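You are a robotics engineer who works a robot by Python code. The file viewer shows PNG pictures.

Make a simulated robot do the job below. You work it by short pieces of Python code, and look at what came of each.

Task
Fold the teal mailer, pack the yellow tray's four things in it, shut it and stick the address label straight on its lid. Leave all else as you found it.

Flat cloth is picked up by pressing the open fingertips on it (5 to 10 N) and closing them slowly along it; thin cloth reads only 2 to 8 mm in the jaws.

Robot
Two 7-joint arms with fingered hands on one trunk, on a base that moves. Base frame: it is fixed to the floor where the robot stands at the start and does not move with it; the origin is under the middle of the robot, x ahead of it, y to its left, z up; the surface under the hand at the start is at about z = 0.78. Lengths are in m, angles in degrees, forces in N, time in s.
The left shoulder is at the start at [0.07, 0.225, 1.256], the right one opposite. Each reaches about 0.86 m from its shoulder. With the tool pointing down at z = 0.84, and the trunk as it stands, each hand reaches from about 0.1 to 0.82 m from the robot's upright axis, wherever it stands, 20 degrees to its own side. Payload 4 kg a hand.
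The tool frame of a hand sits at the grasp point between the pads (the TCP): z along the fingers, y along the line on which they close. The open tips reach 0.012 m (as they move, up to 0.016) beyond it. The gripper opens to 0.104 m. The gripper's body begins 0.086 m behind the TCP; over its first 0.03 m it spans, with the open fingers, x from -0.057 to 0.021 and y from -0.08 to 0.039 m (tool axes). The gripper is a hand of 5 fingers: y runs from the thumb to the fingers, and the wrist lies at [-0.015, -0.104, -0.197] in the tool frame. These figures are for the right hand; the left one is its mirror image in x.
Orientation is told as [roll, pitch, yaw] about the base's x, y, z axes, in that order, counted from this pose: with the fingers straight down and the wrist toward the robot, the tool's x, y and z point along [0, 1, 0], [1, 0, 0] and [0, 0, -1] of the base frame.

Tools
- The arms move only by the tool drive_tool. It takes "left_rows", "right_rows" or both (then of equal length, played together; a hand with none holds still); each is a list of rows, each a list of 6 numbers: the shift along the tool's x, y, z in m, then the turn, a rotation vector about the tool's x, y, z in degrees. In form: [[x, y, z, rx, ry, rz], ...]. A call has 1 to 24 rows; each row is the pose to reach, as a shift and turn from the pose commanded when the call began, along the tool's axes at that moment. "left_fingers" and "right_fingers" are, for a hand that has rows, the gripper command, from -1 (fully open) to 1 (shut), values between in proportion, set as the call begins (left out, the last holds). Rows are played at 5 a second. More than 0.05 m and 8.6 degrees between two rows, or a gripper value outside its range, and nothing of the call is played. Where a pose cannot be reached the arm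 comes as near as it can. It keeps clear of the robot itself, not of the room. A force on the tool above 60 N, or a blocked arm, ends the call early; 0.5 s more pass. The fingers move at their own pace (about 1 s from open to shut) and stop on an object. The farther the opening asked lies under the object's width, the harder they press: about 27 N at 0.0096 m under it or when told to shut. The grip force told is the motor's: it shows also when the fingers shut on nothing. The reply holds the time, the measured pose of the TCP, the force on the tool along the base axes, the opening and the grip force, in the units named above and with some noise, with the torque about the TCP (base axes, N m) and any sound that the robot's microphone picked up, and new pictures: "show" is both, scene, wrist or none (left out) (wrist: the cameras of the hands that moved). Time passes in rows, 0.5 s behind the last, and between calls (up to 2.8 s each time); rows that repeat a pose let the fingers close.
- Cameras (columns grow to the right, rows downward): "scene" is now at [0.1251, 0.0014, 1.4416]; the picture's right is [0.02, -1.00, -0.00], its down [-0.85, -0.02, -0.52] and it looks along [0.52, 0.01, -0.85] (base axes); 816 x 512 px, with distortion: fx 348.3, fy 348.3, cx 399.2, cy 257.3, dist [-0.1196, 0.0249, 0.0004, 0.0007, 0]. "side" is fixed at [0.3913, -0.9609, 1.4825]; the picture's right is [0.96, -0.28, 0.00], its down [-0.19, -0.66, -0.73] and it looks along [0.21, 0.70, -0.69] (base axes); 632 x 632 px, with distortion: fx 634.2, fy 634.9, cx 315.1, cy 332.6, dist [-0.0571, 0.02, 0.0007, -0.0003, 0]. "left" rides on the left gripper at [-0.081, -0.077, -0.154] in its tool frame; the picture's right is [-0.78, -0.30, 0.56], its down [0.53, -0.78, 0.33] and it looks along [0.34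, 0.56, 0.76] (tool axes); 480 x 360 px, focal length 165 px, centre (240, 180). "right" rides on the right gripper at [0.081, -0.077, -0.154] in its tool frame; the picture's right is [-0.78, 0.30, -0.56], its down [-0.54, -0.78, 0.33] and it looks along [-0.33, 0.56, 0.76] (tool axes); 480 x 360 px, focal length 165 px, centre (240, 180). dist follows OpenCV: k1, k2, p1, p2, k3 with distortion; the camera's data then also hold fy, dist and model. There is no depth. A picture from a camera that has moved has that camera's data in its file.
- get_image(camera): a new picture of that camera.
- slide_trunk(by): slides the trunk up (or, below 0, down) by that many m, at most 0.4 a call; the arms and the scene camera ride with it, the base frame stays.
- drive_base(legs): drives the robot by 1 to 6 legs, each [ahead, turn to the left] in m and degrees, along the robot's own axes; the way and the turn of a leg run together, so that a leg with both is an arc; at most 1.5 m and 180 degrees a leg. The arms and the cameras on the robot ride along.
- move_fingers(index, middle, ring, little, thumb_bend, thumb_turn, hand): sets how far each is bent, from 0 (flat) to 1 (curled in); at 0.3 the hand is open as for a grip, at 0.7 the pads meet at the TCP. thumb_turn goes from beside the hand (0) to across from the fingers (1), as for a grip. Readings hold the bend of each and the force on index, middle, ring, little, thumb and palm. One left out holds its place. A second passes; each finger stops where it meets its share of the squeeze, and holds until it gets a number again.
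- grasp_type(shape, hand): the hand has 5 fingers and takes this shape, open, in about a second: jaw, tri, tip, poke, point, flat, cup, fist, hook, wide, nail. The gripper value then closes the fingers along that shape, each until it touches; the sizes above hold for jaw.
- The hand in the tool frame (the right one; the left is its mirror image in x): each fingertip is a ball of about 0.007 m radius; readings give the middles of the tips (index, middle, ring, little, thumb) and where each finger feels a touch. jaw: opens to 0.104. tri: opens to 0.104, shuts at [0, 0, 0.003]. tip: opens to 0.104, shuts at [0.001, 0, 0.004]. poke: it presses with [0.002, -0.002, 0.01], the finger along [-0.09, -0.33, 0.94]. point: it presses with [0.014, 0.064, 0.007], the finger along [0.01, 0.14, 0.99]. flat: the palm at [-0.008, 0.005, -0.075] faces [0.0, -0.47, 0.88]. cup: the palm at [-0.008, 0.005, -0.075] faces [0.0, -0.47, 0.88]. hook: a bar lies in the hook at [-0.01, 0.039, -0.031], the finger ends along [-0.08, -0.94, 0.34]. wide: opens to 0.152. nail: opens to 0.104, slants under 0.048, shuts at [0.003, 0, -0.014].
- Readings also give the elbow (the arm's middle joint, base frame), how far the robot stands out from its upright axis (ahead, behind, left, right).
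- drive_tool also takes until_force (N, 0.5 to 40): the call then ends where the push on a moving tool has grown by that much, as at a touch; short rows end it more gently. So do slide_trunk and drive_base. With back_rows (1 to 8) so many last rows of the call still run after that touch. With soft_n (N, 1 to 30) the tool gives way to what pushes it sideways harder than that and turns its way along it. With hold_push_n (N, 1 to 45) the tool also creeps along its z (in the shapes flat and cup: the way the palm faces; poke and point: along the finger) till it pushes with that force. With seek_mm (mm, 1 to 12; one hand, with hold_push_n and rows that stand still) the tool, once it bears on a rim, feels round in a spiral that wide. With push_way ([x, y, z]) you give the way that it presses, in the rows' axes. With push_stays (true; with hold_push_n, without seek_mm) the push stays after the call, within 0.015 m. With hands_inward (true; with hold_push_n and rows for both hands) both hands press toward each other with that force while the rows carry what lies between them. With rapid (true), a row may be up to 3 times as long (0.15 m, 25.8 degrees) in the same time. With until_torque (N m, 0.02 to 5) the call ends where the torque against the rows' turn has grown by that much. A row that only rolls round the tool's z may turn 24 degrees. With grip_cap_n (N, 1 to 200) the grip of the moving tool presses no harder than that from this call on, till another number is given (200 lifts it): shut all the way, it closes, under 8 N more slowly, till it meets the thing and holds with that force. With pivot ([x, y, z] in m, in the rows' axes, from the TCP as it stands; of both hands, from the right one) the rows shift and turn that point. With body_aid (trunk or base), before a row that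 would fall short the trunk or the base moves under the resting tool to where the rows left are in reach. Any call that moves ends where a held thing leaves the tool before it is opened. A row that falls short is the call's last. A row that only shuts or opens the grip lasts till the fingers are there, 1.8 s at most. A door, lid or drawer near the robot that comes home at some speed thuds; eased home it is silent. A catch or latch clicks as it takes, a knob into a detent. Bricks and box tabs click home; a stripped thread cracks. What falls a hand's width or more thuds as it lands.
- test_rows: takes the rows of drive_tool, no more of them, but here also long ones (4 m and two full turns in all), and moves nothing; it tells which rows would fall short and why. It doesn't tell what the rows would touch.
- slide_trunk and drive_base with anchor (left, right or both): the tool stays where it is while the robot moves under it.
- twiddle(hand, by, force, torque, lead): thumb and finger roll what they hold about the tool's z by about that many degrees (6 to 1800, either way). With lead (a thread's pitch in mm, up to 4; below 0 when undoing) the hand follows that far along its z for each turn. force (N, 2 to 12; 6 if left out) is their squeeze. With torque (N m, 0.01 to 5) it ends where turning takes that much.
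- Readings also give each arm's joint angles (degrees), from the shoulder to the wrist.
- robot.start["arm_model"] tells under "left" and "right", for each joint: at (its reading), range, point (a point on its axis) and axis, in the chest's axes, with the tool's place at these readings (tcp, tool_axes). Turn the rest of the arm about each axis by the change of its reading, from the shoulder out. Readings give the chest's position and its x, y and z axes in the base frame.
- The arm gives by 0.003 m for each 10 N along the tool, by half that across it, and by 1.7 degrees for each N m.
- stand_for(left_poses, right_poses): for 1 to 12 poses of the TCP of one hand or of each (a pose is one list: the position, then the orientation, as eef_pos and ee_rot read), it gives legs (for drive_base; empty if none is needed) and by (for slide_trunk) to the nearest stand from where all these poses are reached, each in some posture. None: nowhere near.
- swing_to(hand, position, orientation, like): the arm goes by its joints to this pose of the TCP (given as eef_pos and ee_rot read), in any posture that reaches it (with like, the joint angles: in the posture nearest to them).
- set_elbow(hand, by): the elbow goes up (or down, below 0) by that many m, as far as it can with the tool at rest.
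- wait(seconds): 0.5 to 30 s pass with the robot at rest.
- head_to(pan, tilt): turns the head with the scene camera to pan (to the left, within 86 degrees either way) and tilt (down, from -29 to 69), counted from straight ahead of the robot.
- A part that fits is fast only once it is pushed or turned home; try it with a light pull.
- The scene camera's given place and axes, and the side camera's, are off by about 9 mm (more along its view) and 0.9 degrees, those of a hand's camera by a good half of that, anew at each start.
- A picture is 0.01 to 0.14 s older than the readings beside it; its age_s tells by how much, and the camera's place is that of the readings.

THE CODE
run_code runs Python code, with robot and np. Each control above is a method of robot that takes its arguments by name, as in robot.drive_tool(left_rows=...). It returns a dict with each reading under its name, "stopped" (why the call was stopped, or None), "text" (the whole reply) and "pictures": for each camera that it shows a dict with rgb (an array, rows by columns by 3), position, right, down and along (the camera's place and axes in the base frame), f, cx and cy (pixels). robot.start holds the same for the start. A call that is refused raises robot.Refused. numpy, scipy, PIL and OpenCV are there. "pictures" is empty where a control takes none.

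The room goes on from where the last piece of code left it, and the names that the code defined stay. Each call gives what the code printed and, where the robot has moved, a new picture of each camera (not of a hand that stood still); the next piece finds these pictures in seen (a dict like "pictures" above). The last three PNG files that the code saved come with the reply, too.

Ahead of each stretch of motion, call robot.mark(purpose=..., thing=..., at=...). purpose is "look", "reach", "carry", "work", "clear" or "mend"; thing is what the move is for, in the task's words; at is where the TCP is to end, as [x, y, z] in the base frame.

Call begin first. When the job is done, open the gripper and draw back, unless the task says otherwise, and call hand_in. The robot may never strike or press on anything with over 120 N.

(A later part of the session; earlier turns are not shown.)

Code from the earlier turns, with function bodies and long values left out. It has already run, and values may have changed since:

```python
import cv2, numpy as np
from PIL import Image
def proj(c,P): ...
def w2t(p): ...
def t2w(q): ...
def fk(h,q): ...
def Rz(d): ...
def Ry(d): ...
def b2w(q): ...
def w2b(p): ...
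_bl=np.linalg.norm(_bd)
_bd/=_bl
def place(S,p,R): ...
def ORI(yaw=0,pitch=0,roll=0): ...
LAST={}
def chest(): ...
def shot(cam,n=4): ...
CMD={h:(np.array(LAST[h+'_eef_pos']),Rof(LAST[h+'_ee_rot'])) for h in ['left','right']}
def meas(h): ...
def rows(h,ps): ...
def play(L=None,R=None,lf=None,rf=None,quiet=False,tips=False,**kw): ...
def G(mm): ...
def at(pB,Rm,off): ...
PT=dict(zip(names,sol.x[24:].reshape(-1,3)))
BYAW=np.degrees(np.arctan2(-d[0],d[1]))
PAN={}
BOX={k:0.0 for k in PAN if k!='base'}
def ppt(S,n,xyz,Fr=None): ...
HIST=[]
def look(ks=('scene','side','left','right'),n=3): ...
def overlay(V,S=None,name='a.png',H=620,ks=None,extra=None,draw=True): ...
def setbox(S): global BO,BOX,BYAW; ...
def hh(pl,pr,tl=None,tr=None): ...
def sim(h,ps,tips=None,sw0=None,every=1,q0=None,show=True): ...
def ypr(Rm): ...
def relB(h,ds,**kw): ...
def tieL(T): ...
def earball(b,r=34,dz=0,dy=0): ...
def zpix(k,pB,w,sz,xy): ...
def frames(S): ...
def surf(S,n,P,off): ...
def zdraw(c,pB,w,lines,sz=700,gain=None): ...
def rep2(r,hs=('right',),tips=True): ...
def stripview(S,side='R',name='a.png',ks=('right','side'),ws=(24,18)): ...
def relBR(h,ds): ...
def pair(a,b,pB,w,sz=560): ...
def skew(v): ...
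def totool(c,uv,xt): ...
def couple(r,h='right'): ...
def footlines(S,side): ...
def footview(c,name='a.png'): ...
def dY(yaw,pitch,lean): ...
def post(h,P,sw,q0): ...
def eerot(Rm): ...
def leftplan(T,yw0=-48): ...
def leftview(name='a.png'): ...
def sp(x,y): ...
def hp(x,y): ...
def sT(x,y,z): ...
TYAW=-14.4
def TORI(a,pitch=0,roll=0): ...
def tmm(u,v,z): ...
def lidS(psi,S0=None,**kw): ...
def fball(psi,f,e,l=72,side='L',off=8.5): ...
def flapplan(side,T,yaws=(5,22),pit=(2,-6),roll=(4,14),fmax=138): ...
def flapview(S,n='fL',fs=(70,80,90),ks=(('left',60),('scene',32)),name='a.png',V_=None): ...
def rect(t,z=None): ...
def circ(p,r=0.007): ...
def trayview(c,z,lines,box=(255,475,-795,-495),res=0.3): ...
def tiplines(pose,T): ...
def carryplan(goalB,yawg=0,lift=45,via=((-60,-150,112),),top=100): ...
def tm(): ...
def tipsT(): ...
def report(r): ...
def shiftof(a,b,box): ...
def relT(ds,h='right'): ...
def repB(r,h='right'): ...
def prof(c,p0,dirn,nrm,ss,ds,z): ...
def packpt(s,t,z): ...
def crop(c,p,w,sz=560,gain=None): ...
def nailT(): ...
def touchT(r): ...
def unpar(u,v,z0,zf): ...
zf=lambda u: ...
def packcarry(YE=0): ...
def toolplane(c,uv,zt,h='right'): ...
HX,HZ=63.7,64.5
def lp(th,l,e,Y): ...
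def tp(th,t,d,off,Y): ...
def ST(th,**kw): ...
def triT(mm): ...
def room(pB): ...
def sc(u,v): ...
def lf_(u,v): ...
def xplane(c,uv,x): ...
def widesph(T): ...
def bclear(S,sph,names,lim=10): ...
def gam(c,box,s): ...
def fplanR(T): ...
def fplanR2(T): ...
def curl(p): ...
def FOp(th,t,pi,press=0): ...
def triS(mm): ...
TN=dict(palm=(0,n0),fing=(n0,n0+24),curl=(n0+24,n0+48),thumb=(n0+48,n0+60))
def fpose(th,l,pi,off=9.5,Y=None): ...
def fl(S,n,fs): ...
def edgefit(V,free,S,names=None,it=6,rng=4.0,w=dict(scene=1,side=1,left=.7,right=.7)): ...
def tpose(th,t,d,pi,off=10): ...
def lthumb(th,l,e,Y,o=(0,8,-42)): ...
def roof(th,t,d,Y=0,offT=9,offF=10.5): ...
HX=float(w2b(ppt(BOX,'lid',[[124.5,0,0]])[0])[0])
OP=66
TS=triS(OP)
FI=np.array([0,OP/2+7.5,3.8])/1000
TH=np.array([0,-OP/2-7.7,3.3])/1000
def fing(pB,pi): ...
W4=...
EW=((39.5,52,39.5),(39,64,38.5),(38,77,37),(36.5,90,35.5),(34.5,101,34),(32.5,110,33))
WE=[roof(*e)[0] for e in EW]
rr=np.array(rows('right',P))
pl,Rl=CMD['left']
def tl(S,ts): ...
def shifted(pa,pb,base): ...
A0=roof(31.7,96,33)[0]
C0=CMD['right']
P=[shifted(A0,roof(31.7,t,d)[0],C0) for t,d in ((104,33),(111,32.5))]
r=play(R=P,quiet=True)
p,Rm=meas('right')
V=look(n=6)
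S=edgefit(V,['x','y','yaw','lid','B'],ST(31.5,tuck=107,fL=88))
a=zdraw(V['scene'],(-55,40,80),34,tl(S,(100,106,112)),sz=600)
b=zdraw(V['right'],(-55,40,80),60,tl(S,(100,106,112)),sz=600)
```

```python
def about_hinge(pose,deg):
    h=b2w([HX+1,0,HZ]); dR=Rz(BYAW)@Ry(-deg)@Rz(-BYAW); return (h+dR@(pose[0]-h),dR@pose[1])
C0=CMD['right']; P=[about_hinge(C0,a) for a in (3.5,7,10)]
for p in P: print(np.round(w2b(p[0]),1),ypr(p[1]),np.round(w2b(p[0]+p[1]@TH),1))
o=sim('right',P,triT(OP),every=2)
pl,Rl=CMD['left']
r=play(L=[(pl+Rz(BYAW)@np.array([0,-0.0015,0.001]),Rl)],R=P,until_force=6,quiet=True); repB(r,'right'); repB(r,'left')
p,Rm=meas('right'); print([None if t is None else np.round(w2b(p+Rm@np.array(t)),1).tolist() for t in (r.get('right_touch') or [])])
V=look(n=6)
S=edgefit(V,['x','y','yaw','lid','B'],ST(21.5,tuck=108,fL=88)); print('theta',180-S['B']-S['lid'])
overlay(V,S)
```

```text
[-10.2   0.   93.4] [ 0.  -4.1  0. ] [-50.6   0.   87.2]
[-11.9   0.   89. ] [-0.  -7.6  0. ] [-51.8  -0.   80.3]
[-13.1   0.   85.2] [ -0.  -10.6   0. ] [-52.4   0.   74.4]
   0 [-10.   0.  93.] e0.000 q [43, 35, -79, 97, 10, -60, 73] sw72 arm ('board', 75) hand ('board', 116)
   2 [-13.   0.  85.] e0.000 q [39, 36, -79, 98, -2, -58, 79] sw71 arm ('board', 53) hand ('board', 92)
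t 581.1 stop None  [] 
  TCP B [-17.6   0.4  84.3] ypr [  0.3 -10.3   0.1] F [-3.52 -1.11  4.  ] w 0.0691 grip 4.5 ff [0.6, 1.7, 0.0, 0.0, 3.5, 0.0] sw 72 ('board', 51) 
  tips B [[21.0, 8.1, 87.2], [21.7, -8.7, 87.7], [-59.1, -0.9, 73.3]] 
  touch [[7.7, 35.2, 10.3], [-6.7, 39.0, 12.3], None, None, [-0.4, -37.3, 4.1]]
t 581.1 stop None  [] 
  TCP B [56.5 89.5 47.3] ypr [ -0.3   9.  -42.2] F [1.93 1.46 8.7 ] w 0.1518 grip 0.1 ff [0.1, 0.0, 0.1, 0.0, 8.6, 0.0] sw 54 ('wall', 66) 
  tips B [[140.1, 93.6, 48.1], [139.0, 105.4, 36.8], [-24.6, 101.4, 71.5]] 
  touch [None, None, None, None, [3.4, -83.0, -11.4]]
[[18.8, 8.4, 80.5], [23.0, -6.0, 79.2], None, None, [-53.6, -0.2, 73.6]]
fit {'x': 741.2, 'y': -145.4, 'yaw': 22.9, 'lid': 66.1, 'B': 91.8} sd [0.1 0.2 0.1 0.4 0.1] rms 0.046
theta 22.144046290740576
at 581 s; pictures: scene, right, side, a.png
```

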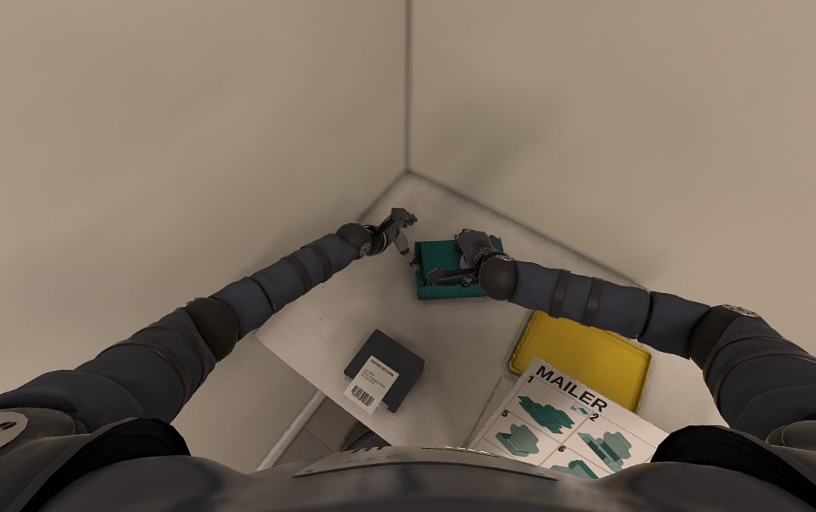

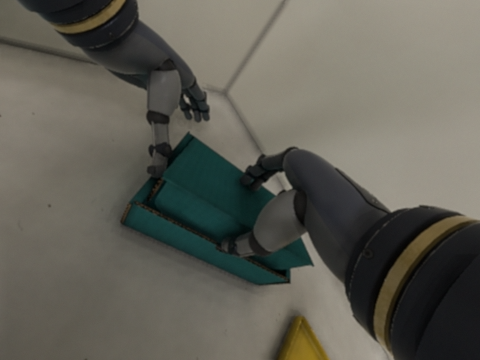

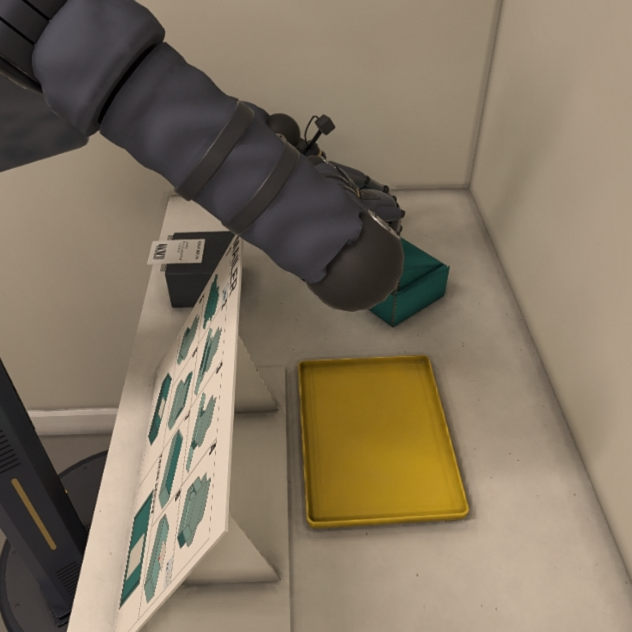

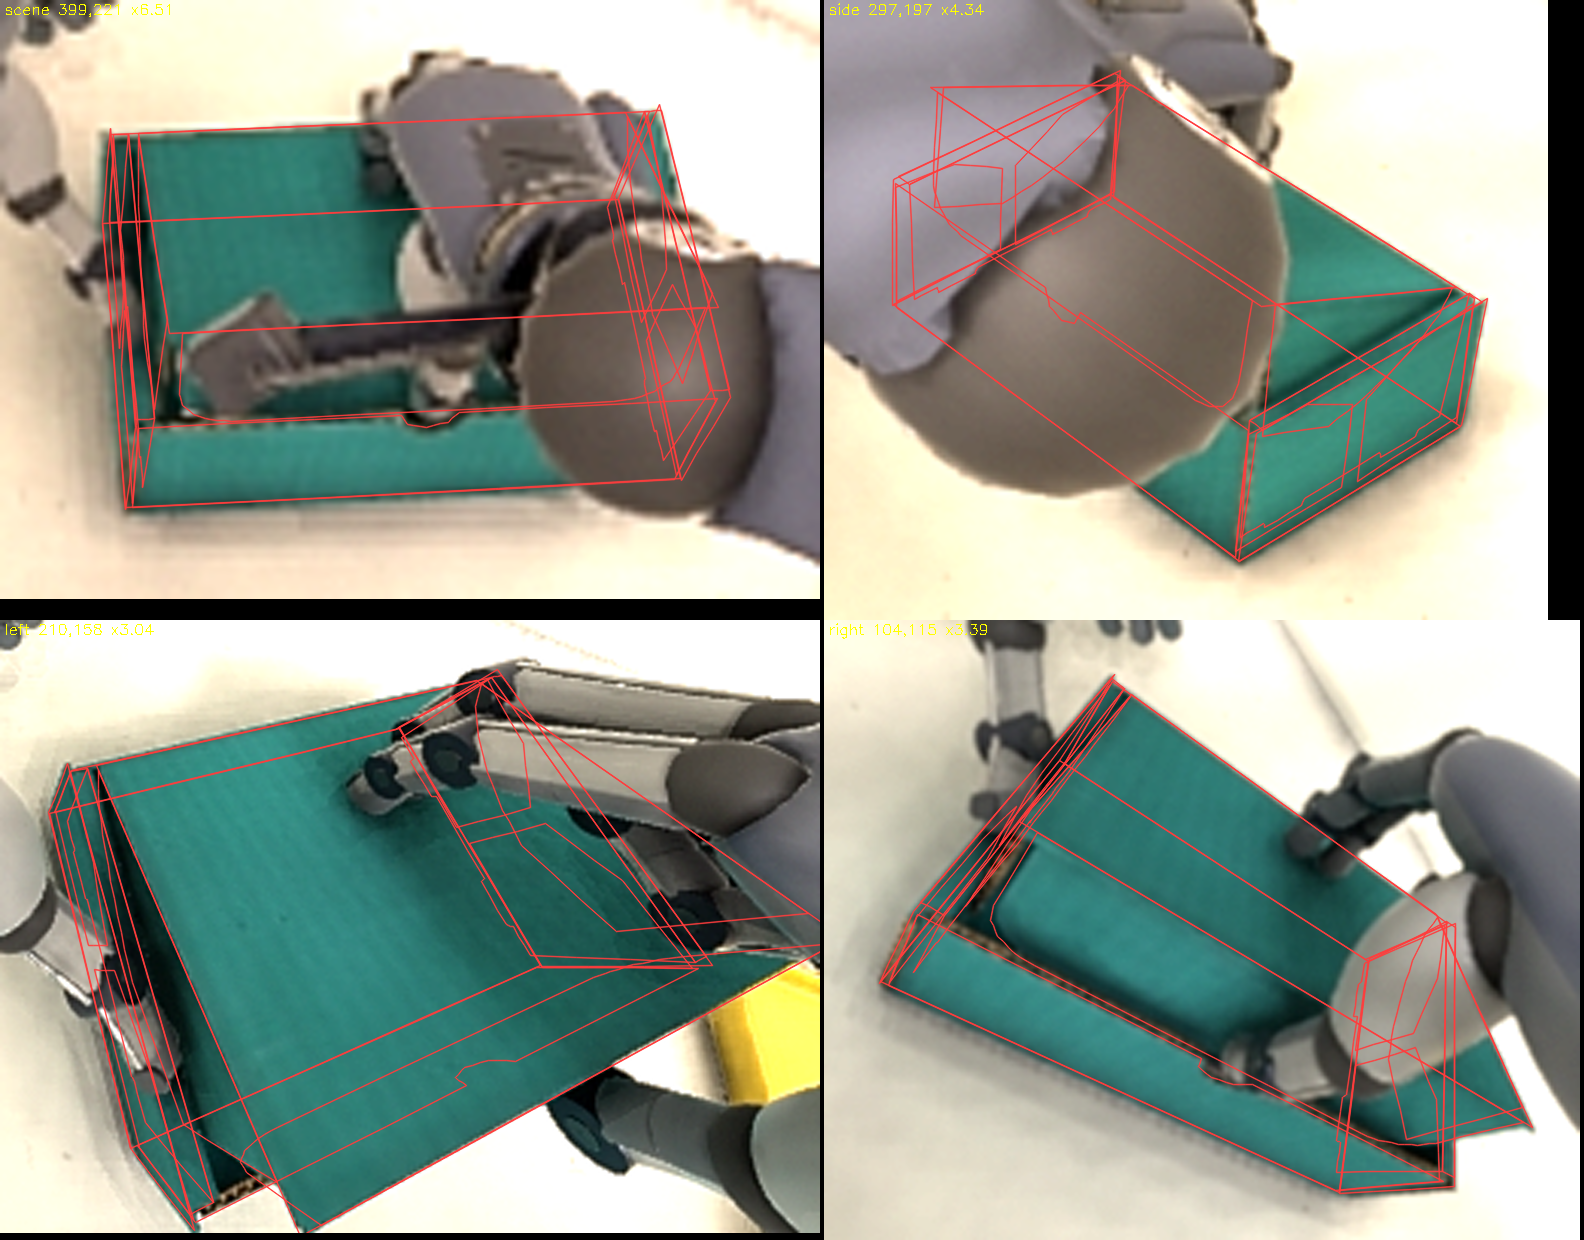

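```python
setbox(dict(S,tuck=104)); HX=float(w2b(ppt(BOX,'lid',[[124.5,0,0]])[0])[0]); CMD['right']=CMD['right']
print(np.round(w2b(CMD['right'][0]+CMD['right'][1]@FI),1),HX)
WF=[fing(lp(th,l,-9.5,0),pi) for th,l,pi in ((20,52,-6),(17,63,-1),(13,75,4),(9,86,8),(5,95,11))]
WG=[fing(lp(th,l,-9.5,0),12) for th,l in ((2,99),(-1,101),(-4,102),(-7,102))]
for p,th in zip(WF+WG[:2],(20,17,13,9,5,2,0)): print(np.round(w2b(p[0]+p[1]@FI)),np.round(w2b(p[0]+p[1]@TH)),bclear(ST(th,tuck=95),place(TS,*p),TN,9),hh(meas('left'),p,None,triT(OP))[0])
o=sim('right',WF+WG,triT(OP),every=2)
robot.mark(purpose='work',thing='teal mailer: lid shut',at=list(map(float,WG[1][0])))
r=play(R=WF,quiet=True); repB(r,'right')
if not r['stopped']:
    r=play(R=WG,until_force=9,quiet=True); repB(r,'right'); repB(r,'left')
V=look(n=6)
S=edgefit(V,['x','y','yaw','lid','B'],ST(0,tuck=91,fL=88)); print('theta',180-S['B']-S['lid'])
overlay(V,S)
```

```text
[26.8  0.  88.9] 59.53229325409988
[14. -0. 91.] [-67.  -0.  83.] {'fing': (1.2, 'lid', 23), 'thumb': (-1.4, 'tuck', 11)} 89
[ 2. -0. 92.] [-79.  -0.  91.] {'fing': (1.2, 'lid', 11)} 86
[-11.   0.  91.] [-92.   0.  97.] {'fing': (1.2, 'lid', 11)} 83
[-24.   0.  87.] [-104.    0.   99.] {'fing': (1.2, 'lid', 11)} 81
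[-34.   0.  82.] [-114.   -0.   98.] {'fing': (1.2, 'lid', 11)} 80
[-39.   0.  77.] [-118.   -0.   95.] {'fing': (1.2, 'lid', 11)} 80
[-42.   0.  72.] [-121.   -0.   90.] {'fing': (-0.5, 'lid', 11)} 79
   0 [-27.  -0.  91.] e0.000 q [41, 37, -80, 100, 5, -61, 77] sw72 arm ('board', 59) hand ('board', 94)
   2 [-52.   0.  97.] e0.000 q [44, 38, -80, 102, 19, -66, 71] sw73 arm ('board', 76) hand ('board', 107)
   4 [-73.  -0.  94.] e0.000 q [45, 38, -80, 103, 28, -69, 68] sw73 arm ('board', 82) hand ('board', 113)
   6 [-80.  -0.  84.] e0.000 q [44, 37, -80, 102, 28, -68, 68] sw73 arm ('board', 76) hand ('board', 107)
   8 [-82.  -0.  74.] e0.000 q [44, 37, -81, 101, 27, -67, 68] sw73 arm ('board', 71) hand ('board', 104)
t 582.6 stop stopped in row 5 (right hand): the held thing left the tool; the commanded pose is now the measured one  [] 
  TCP B [-48.2  -2.3  97.3] ypr [ 0.   2.8 -0.1] F [-0.25 -0.33 -0.4 ] w 0.0672 grip 0.0 ff [0.0, 0.1, 0.1, 0.0, 0.1, 0.0] sw 72 ('board', 74) 
  tips B [[-7.3, 5.4, 91.0], [-8.6, -10.9, 91.6], [-88.6, -2.1, 96.8]] 
  touch []
fit {'x': 728.0, 'y': -160.7, 'yaw': 17.7, 'lid': 114.1, 'B': 91.8} sd [0.1 0.3 0.1 1.8 0.3] rms 0.217
theta -25.86067783594494
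at 583 s; pictures: scene, right, side, a.png
```

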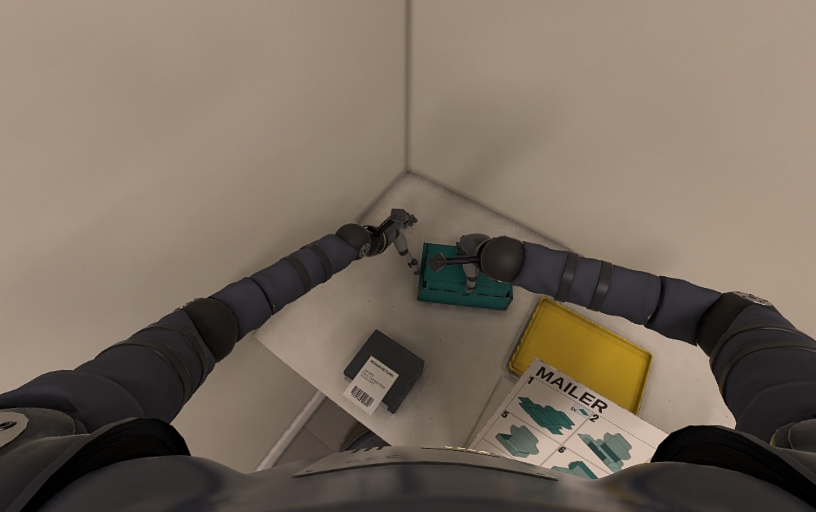

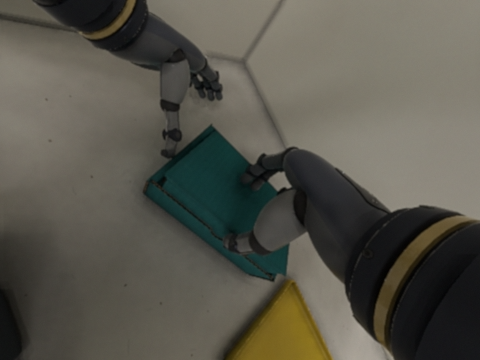

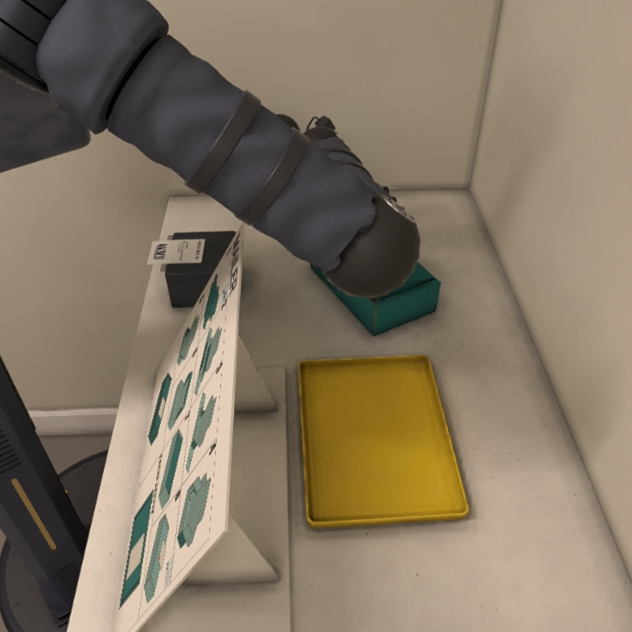

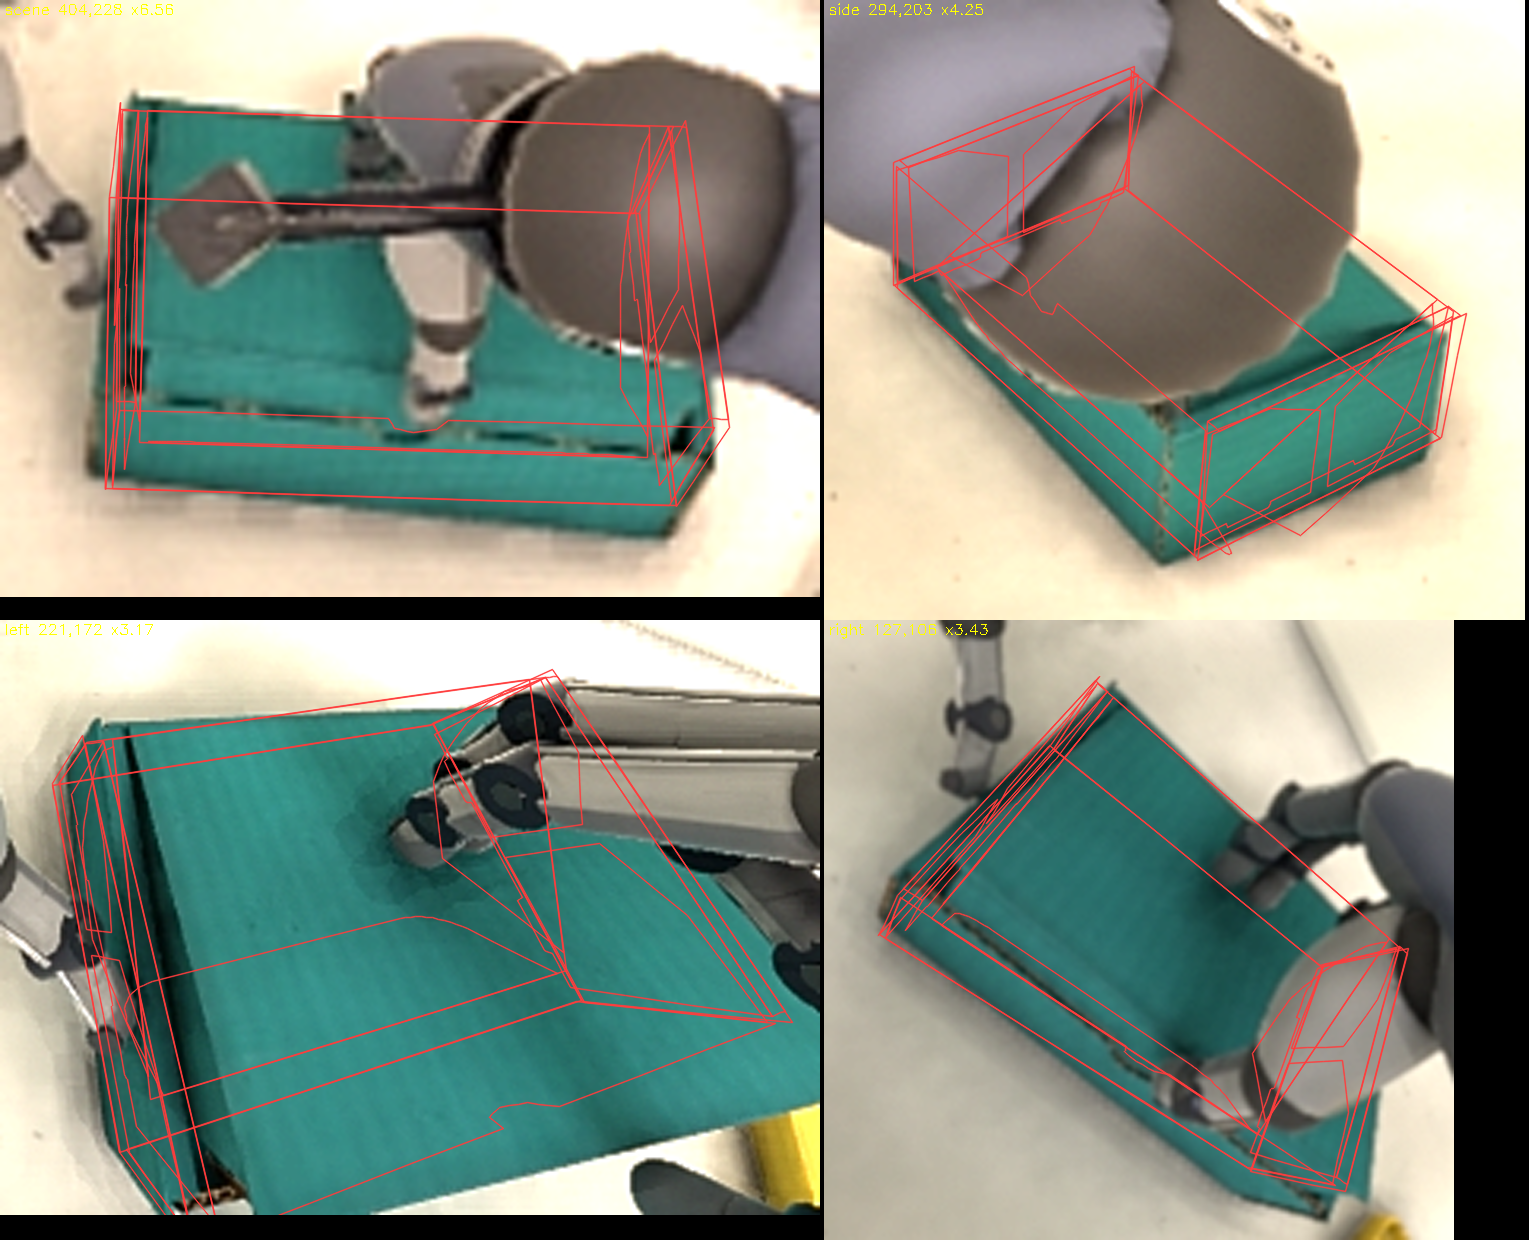

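```python
S=edgefit(V,['x','y','yaw'],ST(14,tuck=97,fL=88,x=722,y=-160,yaw=13,B=90,F=89))
S=edgefit(V,['x','y','yaw','lid'],S); print('theta',180-S['B']-S['lid'])
overlay(V,S)
setbox(S); HX=float(w2b(ppt(BOX,'lid',[[124.5,0,0]])[0])[0])
repB(r,'right'); repB(r,'left')
print(np.round(w2t(np.array([b2w(p) for p in ((-63,-104,0),(63,-104,0),(-63,104,0),(63,104,0))]))*1000))
```

```text
fit {'x': 723.9, 'y': -162.5, 'yaw': 12.5} sd [0.1 0.2 0.1] rms 0.041
fit {'x': 723.7, 'y': -162.9, 'yaw': 12.6, 'lid': 75.5} sd [0.1 0.3 0.1 0.3] rms 0.034
theta 14.538698162848931
t 582.6 stop stopped in row 5 (right hand): the held thing left the tool; the commanded pose is now the measured one  [] 
  TCP B [-26.1   2.4  97.3] ypr [10.3  2.8 -0.1] F [-0.18 -0.37 -0.4 ] w 0.0672 grip 0.0 ff [0.0, 0.1, 0.1, 0.0, 0.1, 0.0] sw 72 ('board', 74) 
  tips B [[12.8, 17.2, 91.0], [14.4, 0.9, 91.6], [-65.9, -4.6, 96.8]] 
  touch []
t 582.6 stop stopped in row 5 (right hand): the held thing left the tool; the commanded pose is now the measured one  [] 
  TCP B [ 59.4 112.9  44.8] ypr [ 10.   9. -42.] F [-0.54  1.25 -0.4 ] w 0.1518 grip 0.1 ff [0.0, 0.1, 0.0, 0.0, 0.7, 0.0] sw 54 ('wall', 64) 
  tips B [[140.9, 131.8, 45.6], [137.7, 143.2, 34.3], [-19.4, 111.8, 63.5]] 
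  touch [None, None, None, None, [-0.8, -81.2, -7.9]]
[[ 383. -448.  780.]
 [ 496. -391.  780.]
 [ 289. -263.  780.]
 [ 401. -205.  780.]]
at 583 s; pictures: a.png
```

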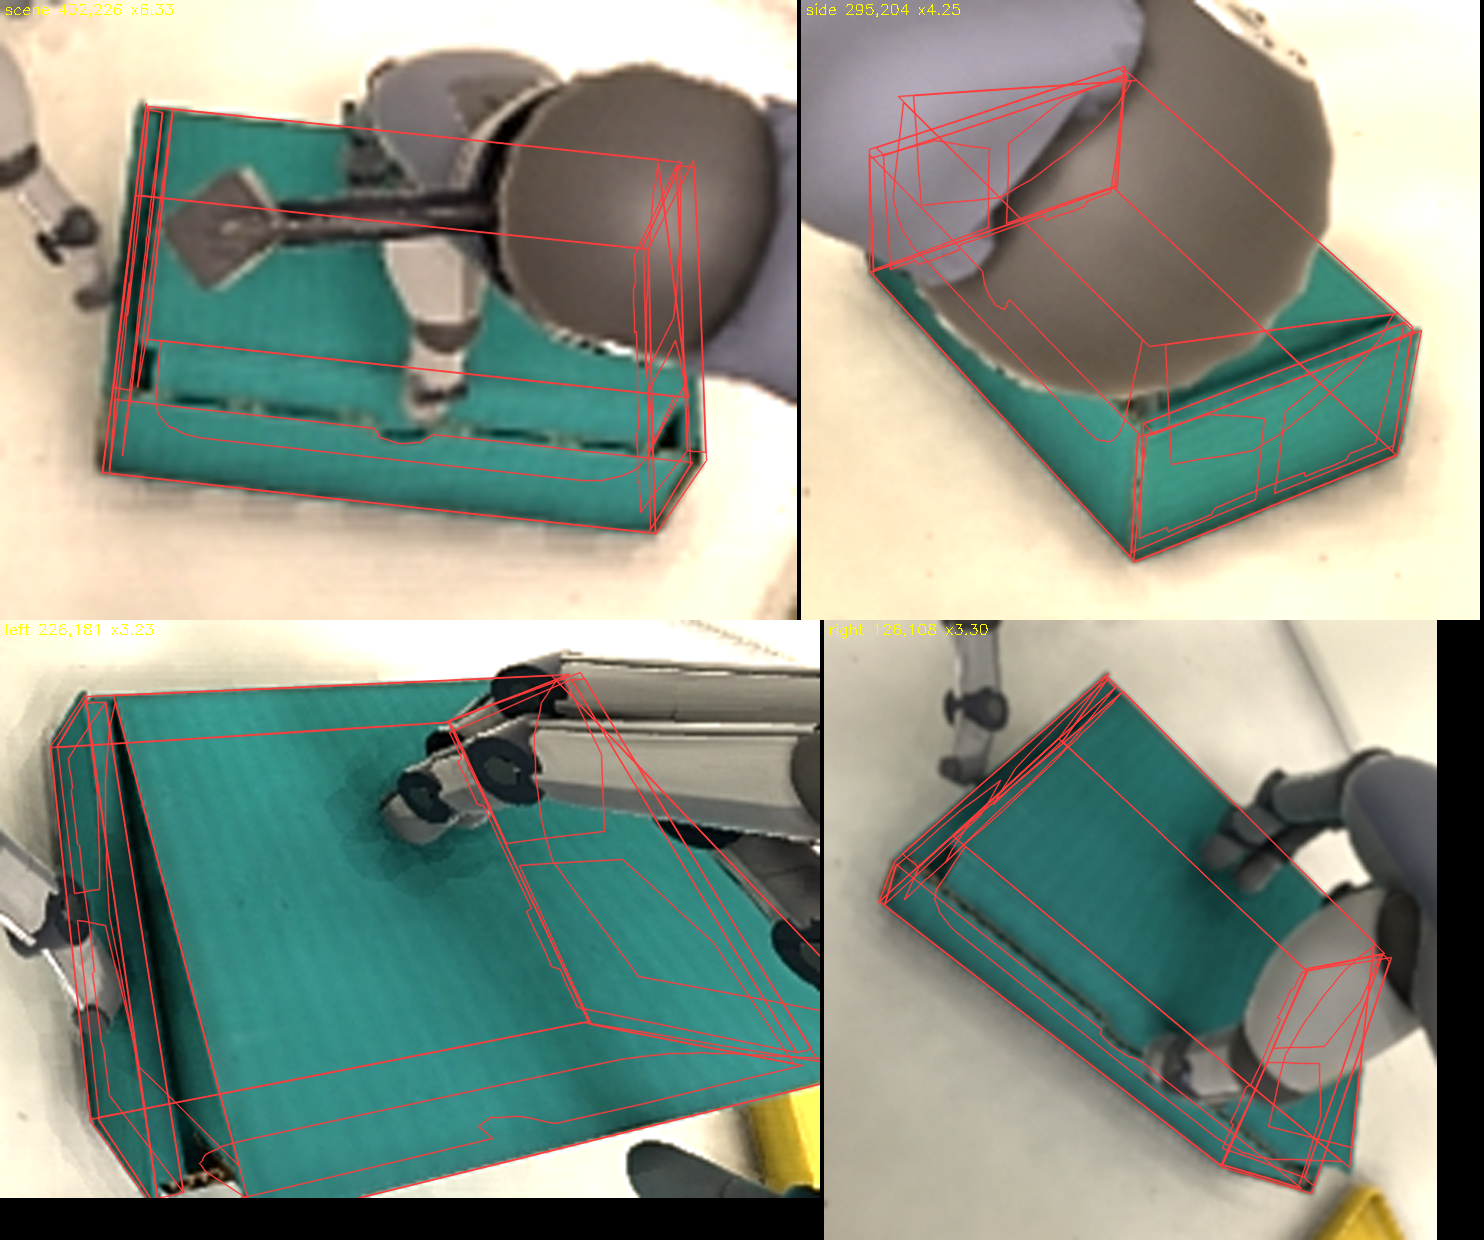

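```python
cs=shot('side',16); csc=shot('scene',16)
LC=np.mean([PT[k] for k in ('lBL','lBR','lFL','lFR')],0); print({k:np.round(w2t(PT[k])*1000,1) for k in ('lBL','lBR','lFL','lFR')},np.round(LC,4))
a=crop(csc,LC+[0.02,0,-0.02],48,700,gain=1.4); b=crop(cs,LC+[0.02,0,-0.03],60,700,gain=1.4)
Image.fromarray(np.hstack([a,b])).save('a.png')
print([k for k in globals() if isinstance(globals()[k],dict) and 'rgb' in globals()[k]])
import glob,os; print(sorted(glob.glob('*.png')))
```

```text
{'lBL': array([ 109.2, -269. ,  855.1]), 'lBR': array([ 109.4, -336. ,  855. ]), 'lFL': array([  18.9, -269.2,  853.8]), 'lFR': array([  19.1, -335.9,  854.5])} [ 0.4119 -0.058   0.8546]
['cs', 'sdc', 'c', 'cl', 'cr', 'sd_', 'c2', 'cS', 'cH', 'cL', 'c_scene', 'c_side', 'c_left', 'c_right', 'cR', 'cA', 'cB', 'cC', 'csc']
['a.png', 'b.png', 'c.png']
at 583 s; pictures: a.png
```

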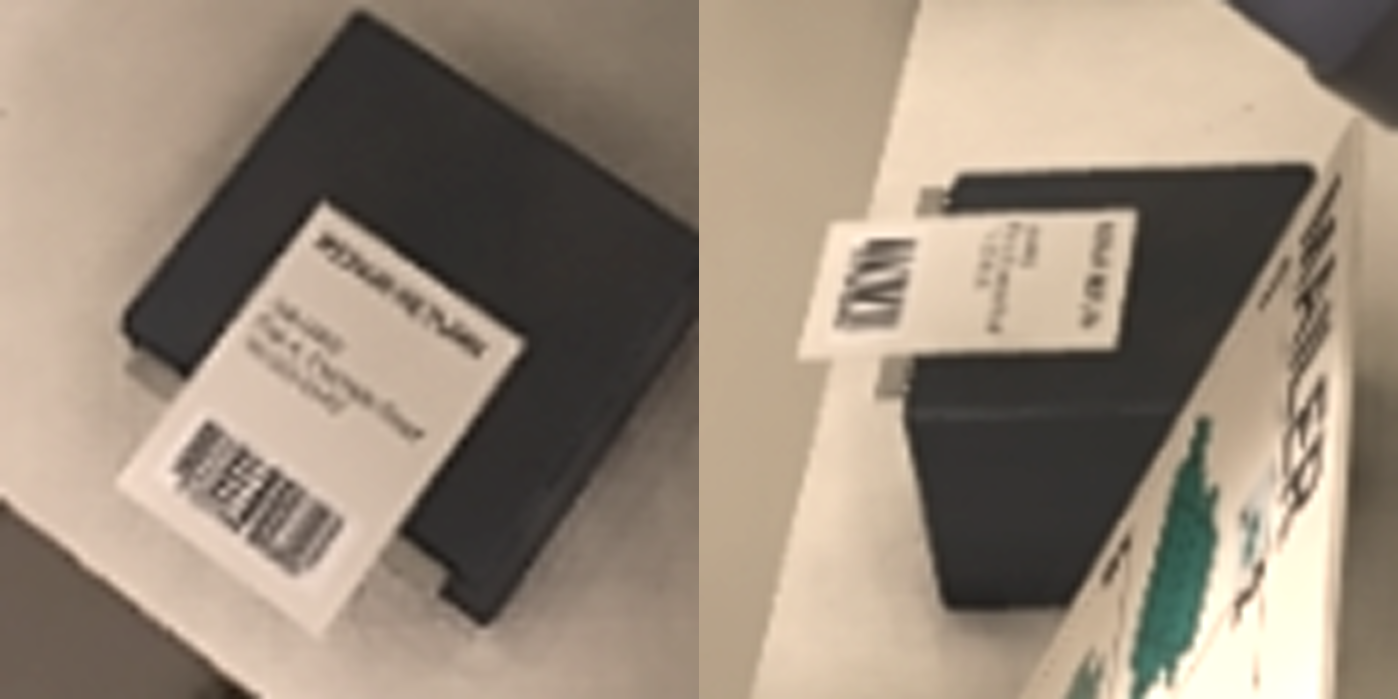

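```python
st=robot.start['pictures']; print({k:(np.round(v['position'],2),v['rgb'].shape) for k,v in st.items()})
def boardview(c,res=0.0005):
    vs=np.arange(-0.50,-0.94,-res); ls=np.arange(_bl+0.005,-0.005,-res)
    Vv,Ll=np.meshgrid(vs,ls); q=np.array([0.051,0,0.782])+Ll[...,None]*_bd; q[...,1]=Vv
    P=t2w(q.reshape(-1,3)); uv=proj(c,P).reshape(Vv.shape+(2,)).astype(np.float32)
    return cv2.remap(np.clip(c['rgb'],0,255).astype(np.uint8),uv[...,0],uv[...,1],cv2.INTER_CUBIC)
cands=[('start',st['scene'])]+[(k,globals()[k]) for k in ('sdc','sd_','c2','cS','cH','c_scene','cA','cB','cC')]+[('H%d'%i,HIST[i]['scene']) for i in range(0,len(HIST),12) if 'scene' in HIST[i]]
ctr=t2w(np.array([[0.09,-0.72,0.85]]))
for n,c in cands: print(n,np.round(c['position'],2),c['rgb'].shape,np.round(proj(c,ctr)[0]))
Image.fromarray(boardview(st['scene'],0.0004)).save('a.png'); Image.fromarray(boardview(cs,0.0004)).save('b.png')
```

```text
{'scene': (array([0.13, 0.  , 1.44]), (512, 816, 3)), 'right': (array([ 0.36, -0.12,  1.16]), (360, 480, 3)), 'left': (array([0.42, 0.02, 1.19]), (360, 480, 3)), 'side': (array([ 0.39, -0.96,  1.48]), (632, 632, 3))}
start [0.13 0.   1.44] (512, 816, 3) [652. 331.]
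sdc [ 0.39 -0.96  1.48] (632, 632, 3) [158. 458.]
sd_ [ 0.39 -0.95  1.48] (632, 632, 3) [157. 459.]
c2 [ 0.39 -0.95  1.48] (632, 632, 3) [157. 459.]
cS [ 0.39 -0.95  1.48] (632, 632, 3) [157. 459.]
cH [ 0.29 -0.17  1.53] (512, 816, 3) [581. 506.]
c_scene [ 0.3  -0.17  1.53] (512, 816, 3) [581. 508.]
cA [ 0.53 -0.49  0.96] (360, 480, 3) [-417.  -68.]
cB [ 0.53 -0.49  0.98] (360, 480, 3) [-307.   -2.]
cC [ 0.3  -0.17  1.53] (512, 816, 3) [580. 509.]
H0 [ 0.28 -0.12  1.5 ] (512, 816, 3) [572. 372.]
H12 [ 0.3  -0.17  1.6 ] (512, 816, 3) [565. 506.]
H24 [ 0.3  -0.17  1.53] (512, 816, 3) [581. 508.]
H36 [ 0.3  -0.17  1.53] (512, 816, 3) [581. 508.]
H48 [ 0.3  -0.17  1.53] (512, 816, 3) [581. 508.]
H60 [ 0.3  -0.17  1.53] (512, 816, 3) [581. 507.]
H72 [ 0.3  -0.17  1.53] (512, 816, 3) [581. 508.]
H84 [ 0.3  -0.17  1.53] (512, 816, 3) [581. 508.]
H96 [ 0.3  -0.17  1.53] (512, 816, 3) [581. 509.]
H108 [ 0.3  -0.17  1.53] (512, 816, 3) [580. 509.]
H120 [ 0.3  -0.17  1.53] (512, 816, 3) [581. 508.]
at 583 s; pictures: a.png, b.png
```

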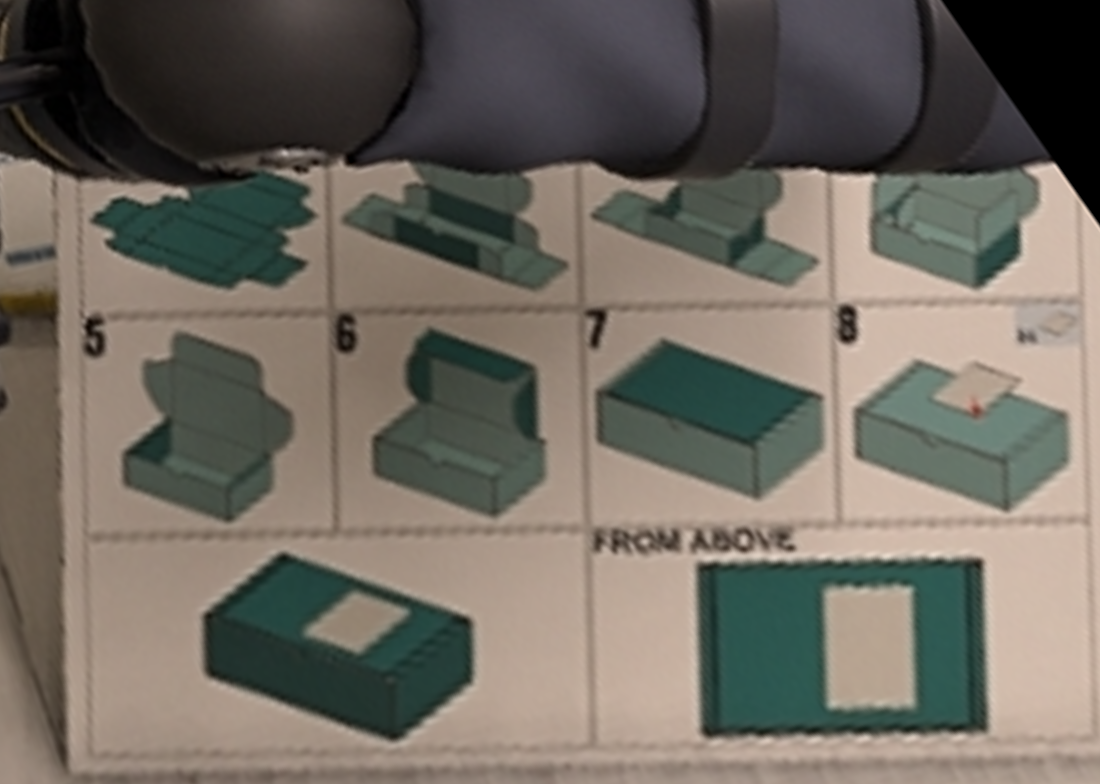

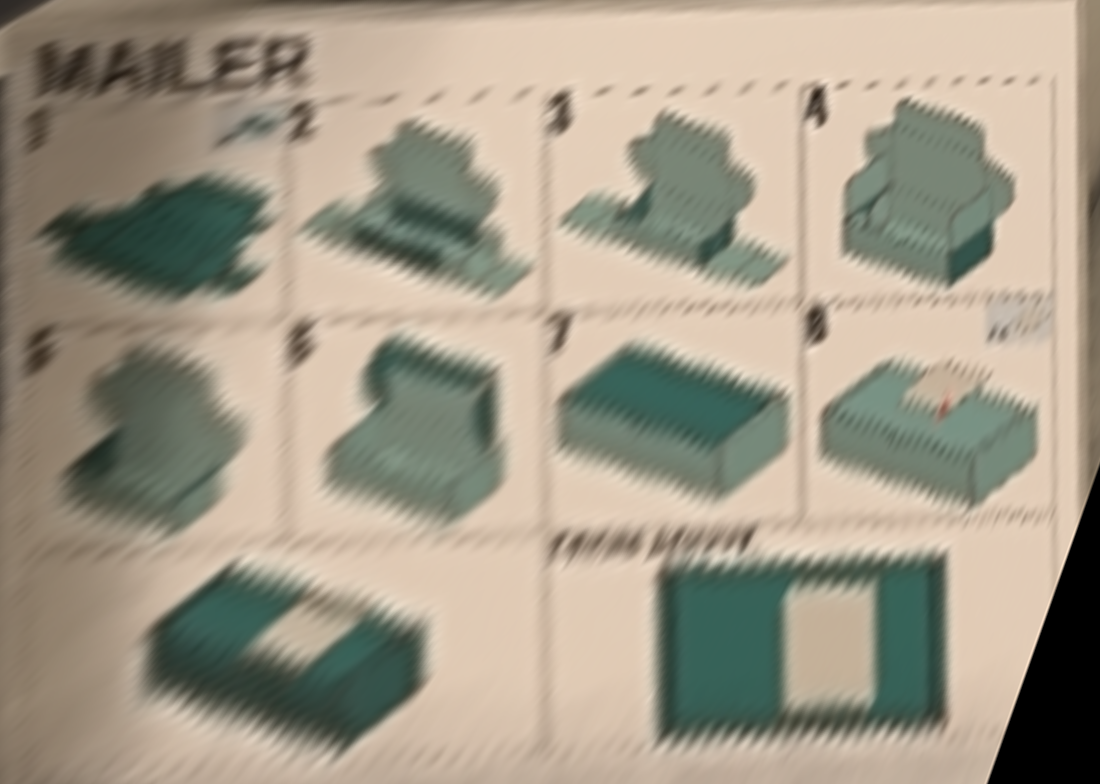

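```python
cp_,Rc_=chest(); print(cp_, 'shoulder T',np.round(w2t(cp_+Rc_@fk('left',LAST['left_joint angles'])[2][1])*1000),'robot T',np.round(w2t(np.array([0.19,-0.212,0]))*1000))
q0=np.array(LAST['left_joint angles'],float); Ps=fk('left',q0)[2]; print('links',np.round(np.linalg.norm(np.diff(Ps,axis=0),axis=1),3))
def best(h,P,sws=(-10,5,20,35,50),seeds=([0,10,-20,60,0,-40,0],[-30,10,0,70,0,60,0],[-20,15,-20,90,-90,-60,90],[-20,15,-20,90,90,60,-90])):
    out=[]
    for sw in sws:
        for s in seeds:
            q,e,s2,a=post(h,P,sw,s)
            if e<0.002: out.append((sw,np.round(q).astype(int).tolist(),min(a.items(),key=lambda x:x[1]),np.round(w2t(cp_+Rc_@fk(h,q)[2][3])*1000).astype(int).tolist())); break
    return out
for a in (0,-20):
  for pit in (-70,-80,-90):
    P=(tmm(26,-302,854.5),TORI(a,pit,0)); wr=P[0]+P[1]@np.array([0.015,-0.104,-0.197])
    print(a,pit,'wrist T',np.round(w2t(wr)*1000),best('left',P,sws=(0,20,40)))
```

```text
[ 0.1894 -0.2114  1.3424] shoulder T [-179. -280. 1343.] robot T [-112. -507.    0.]
links [0.07  0.099 0.232 0.101 0.211 0.055]
0 -70 wrist T [-195. -287.  824.] []
0 -80 wrist T [-186. -287.  786.] []
0 -90 wrist T [-171. -287.  750.] [(0, [-10, 22, -65, 53, 27, 102, -15], ('disp', 148), [-278, -215, 1034])]
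-20 -70 wrist T [-176. -212.  824.] [(20, [-27, -15, 31, 78, 106, -102, -131], ('disp', 156), [-248, -415, 1048]), (40, [-32, -4, 15, 78, 121, -90, -136], ('disp', 156), [-302, -380, 1053])]
-20 -80 wrist T [-168. -215.  786.] [(20, [-24, -9, 26, 65, 116, -106, -138], ('disp', 147), [-250, -381, 1036]), (40, [-27, 1, 8, 65, 132, -97, -144], ('disp', 147), [-292, -347, 1039])]
-20 -90 wrist T [-154. -221.  750.] [(20, [-19, -2, 14, 50, 130, -112, -147], ('disp', 132), [-246, -335, 1024]), (40, [-19, 6, -4, 50, 146, -106, -154], ('disp', 132), [-271, -303, 1026])]
at 583 s; pictures: none, as the robot has not moved
```

```python
FLIP=Rz(180)
def SUP(a,tilt,roll=0): return TORI(a,-90+tilt,0)@Rz(180+roll)
AB=BYAW-TYAW; print('box heading in table',AB)
seeds=([-30,10,0,100,0,0,-90],[-30,10,0,100,90,30,160],[-30,10,0,100,-90,30,0],[-30,10,0,100,90,-30,-170],[10,10,-20,70,0,0,-90],[10,10,-20,70,-90,30,0],[10,10,-20,70,90,-30,170])
def allsol(h,P,sws):
    for sw in sws:
        seen_=[]
        for s in seeds:
            q,e,s2,a=post(h,P,sw,s)
            if e<0.002 and not any(np.abs(q-x).max()<3 for x in seen_):
                seen_.append(q); print('   sw',sw,np.round(q).astype(int).tolist(),min(a.items(),key=lambda x:x[1]),'elbow T',np.round(w2t(cp_+Rc_@fk(h,q)[2][3])*1000).astype(int).tolist())
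for a,t in ((0,5),(-20,5)):
    P=(tmm(26,-302,854.5),SUP(a,t)); print('pick',a,t,'wrist T',np.round(w2t(P[0]+P[1]@np.array([0.015,-0.104,-0.197]))*1000)); allsol('left',P,(0,20))
for a,t in ((0,22),(-20,22)):
    P=(b2w((-38,-20,88)),SUP(AB+a,t)); print('place',a,t,'wrist T',np.round(w2t(P[0]+P[1]@np.array([0.015,-0.104,-0.197]))*1000)); allsol('left',P,(0,20,40))
print(LAST['left_joint angles'], LAST["left joints allow a turn about the tool's z of"])
```

```text
box heading in table 26.985573789541473
pick 0 5 wrist T [-161. -317.  975.]
   sw 0 [9, 49, -101, 117, -54, -56, -89] ('wall', 16) elbow T [-284, -67, 1113]
   sw 20 [30, 42, -128, 117, -49, -70, -77] ('wall', -8) elbow T [-196, -41, 1115]
pick -20 5 wrist T [-155. -252.  975.]
   sw 0 [-49, -12, 10, 117, -126, 60, -95] ('disp', 169) elbow T [-335, -463, 1115]
   sw 0 [-49, -12, 10, 117, 54, -60, 85] ('disp', 169) elbow T [-335, -463, 1115]
   sw 20 [-50, 4, -1, 117, -124, 46, -82] ('disp', 169) elbow T [-393, -393, 1117]
   sw 20 [-50, 4, -1, 117, 56, -46, 98] ('disp', 169) elbow T [-393, -393, 1117]
place 0 22 wrist T [ 246. -440. 1038.]
   sw 0 [14, -18, -52, 70, -24, -72, -129] ('board', 40) elbow T [-45, -331, 1045]
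   sw 0 [14, -18, -52, 70, 156, 72, 51] ('board', 40) elbow T [-44, -331, 1045]
   sw 20 [23, -12, -66, 70, -11, -76, -117] ('board', 40) elbow T [-19, -279, 1053]
   sw 40 [34, -9, -81, 70, 3, -76, -105] ('board', 40) elbow T [14, -238, 1077]
place -20 22 wrist T [ 227. -394. 1038.]
   sw 0 [11, -12, -48, 79, -12, -67, -155] ('board', 78) elbow T [-72, -310, 1031]
   sw 20 [21, -5, -62, 79, -3, -68, -141] ('board', 78) elbow T [-49, -250, 1040]
   sw 40 [32, -1, -77, 79, 7, -68, -127] ('board', 78) elbow T [-15, -201, 1067]
[36.8, 14.5, -62.7, 59.2, 46.6, -24.8, 57.3] [10.0, -80.0]
at 583 s; pictures: none, as the robot has not moved
```

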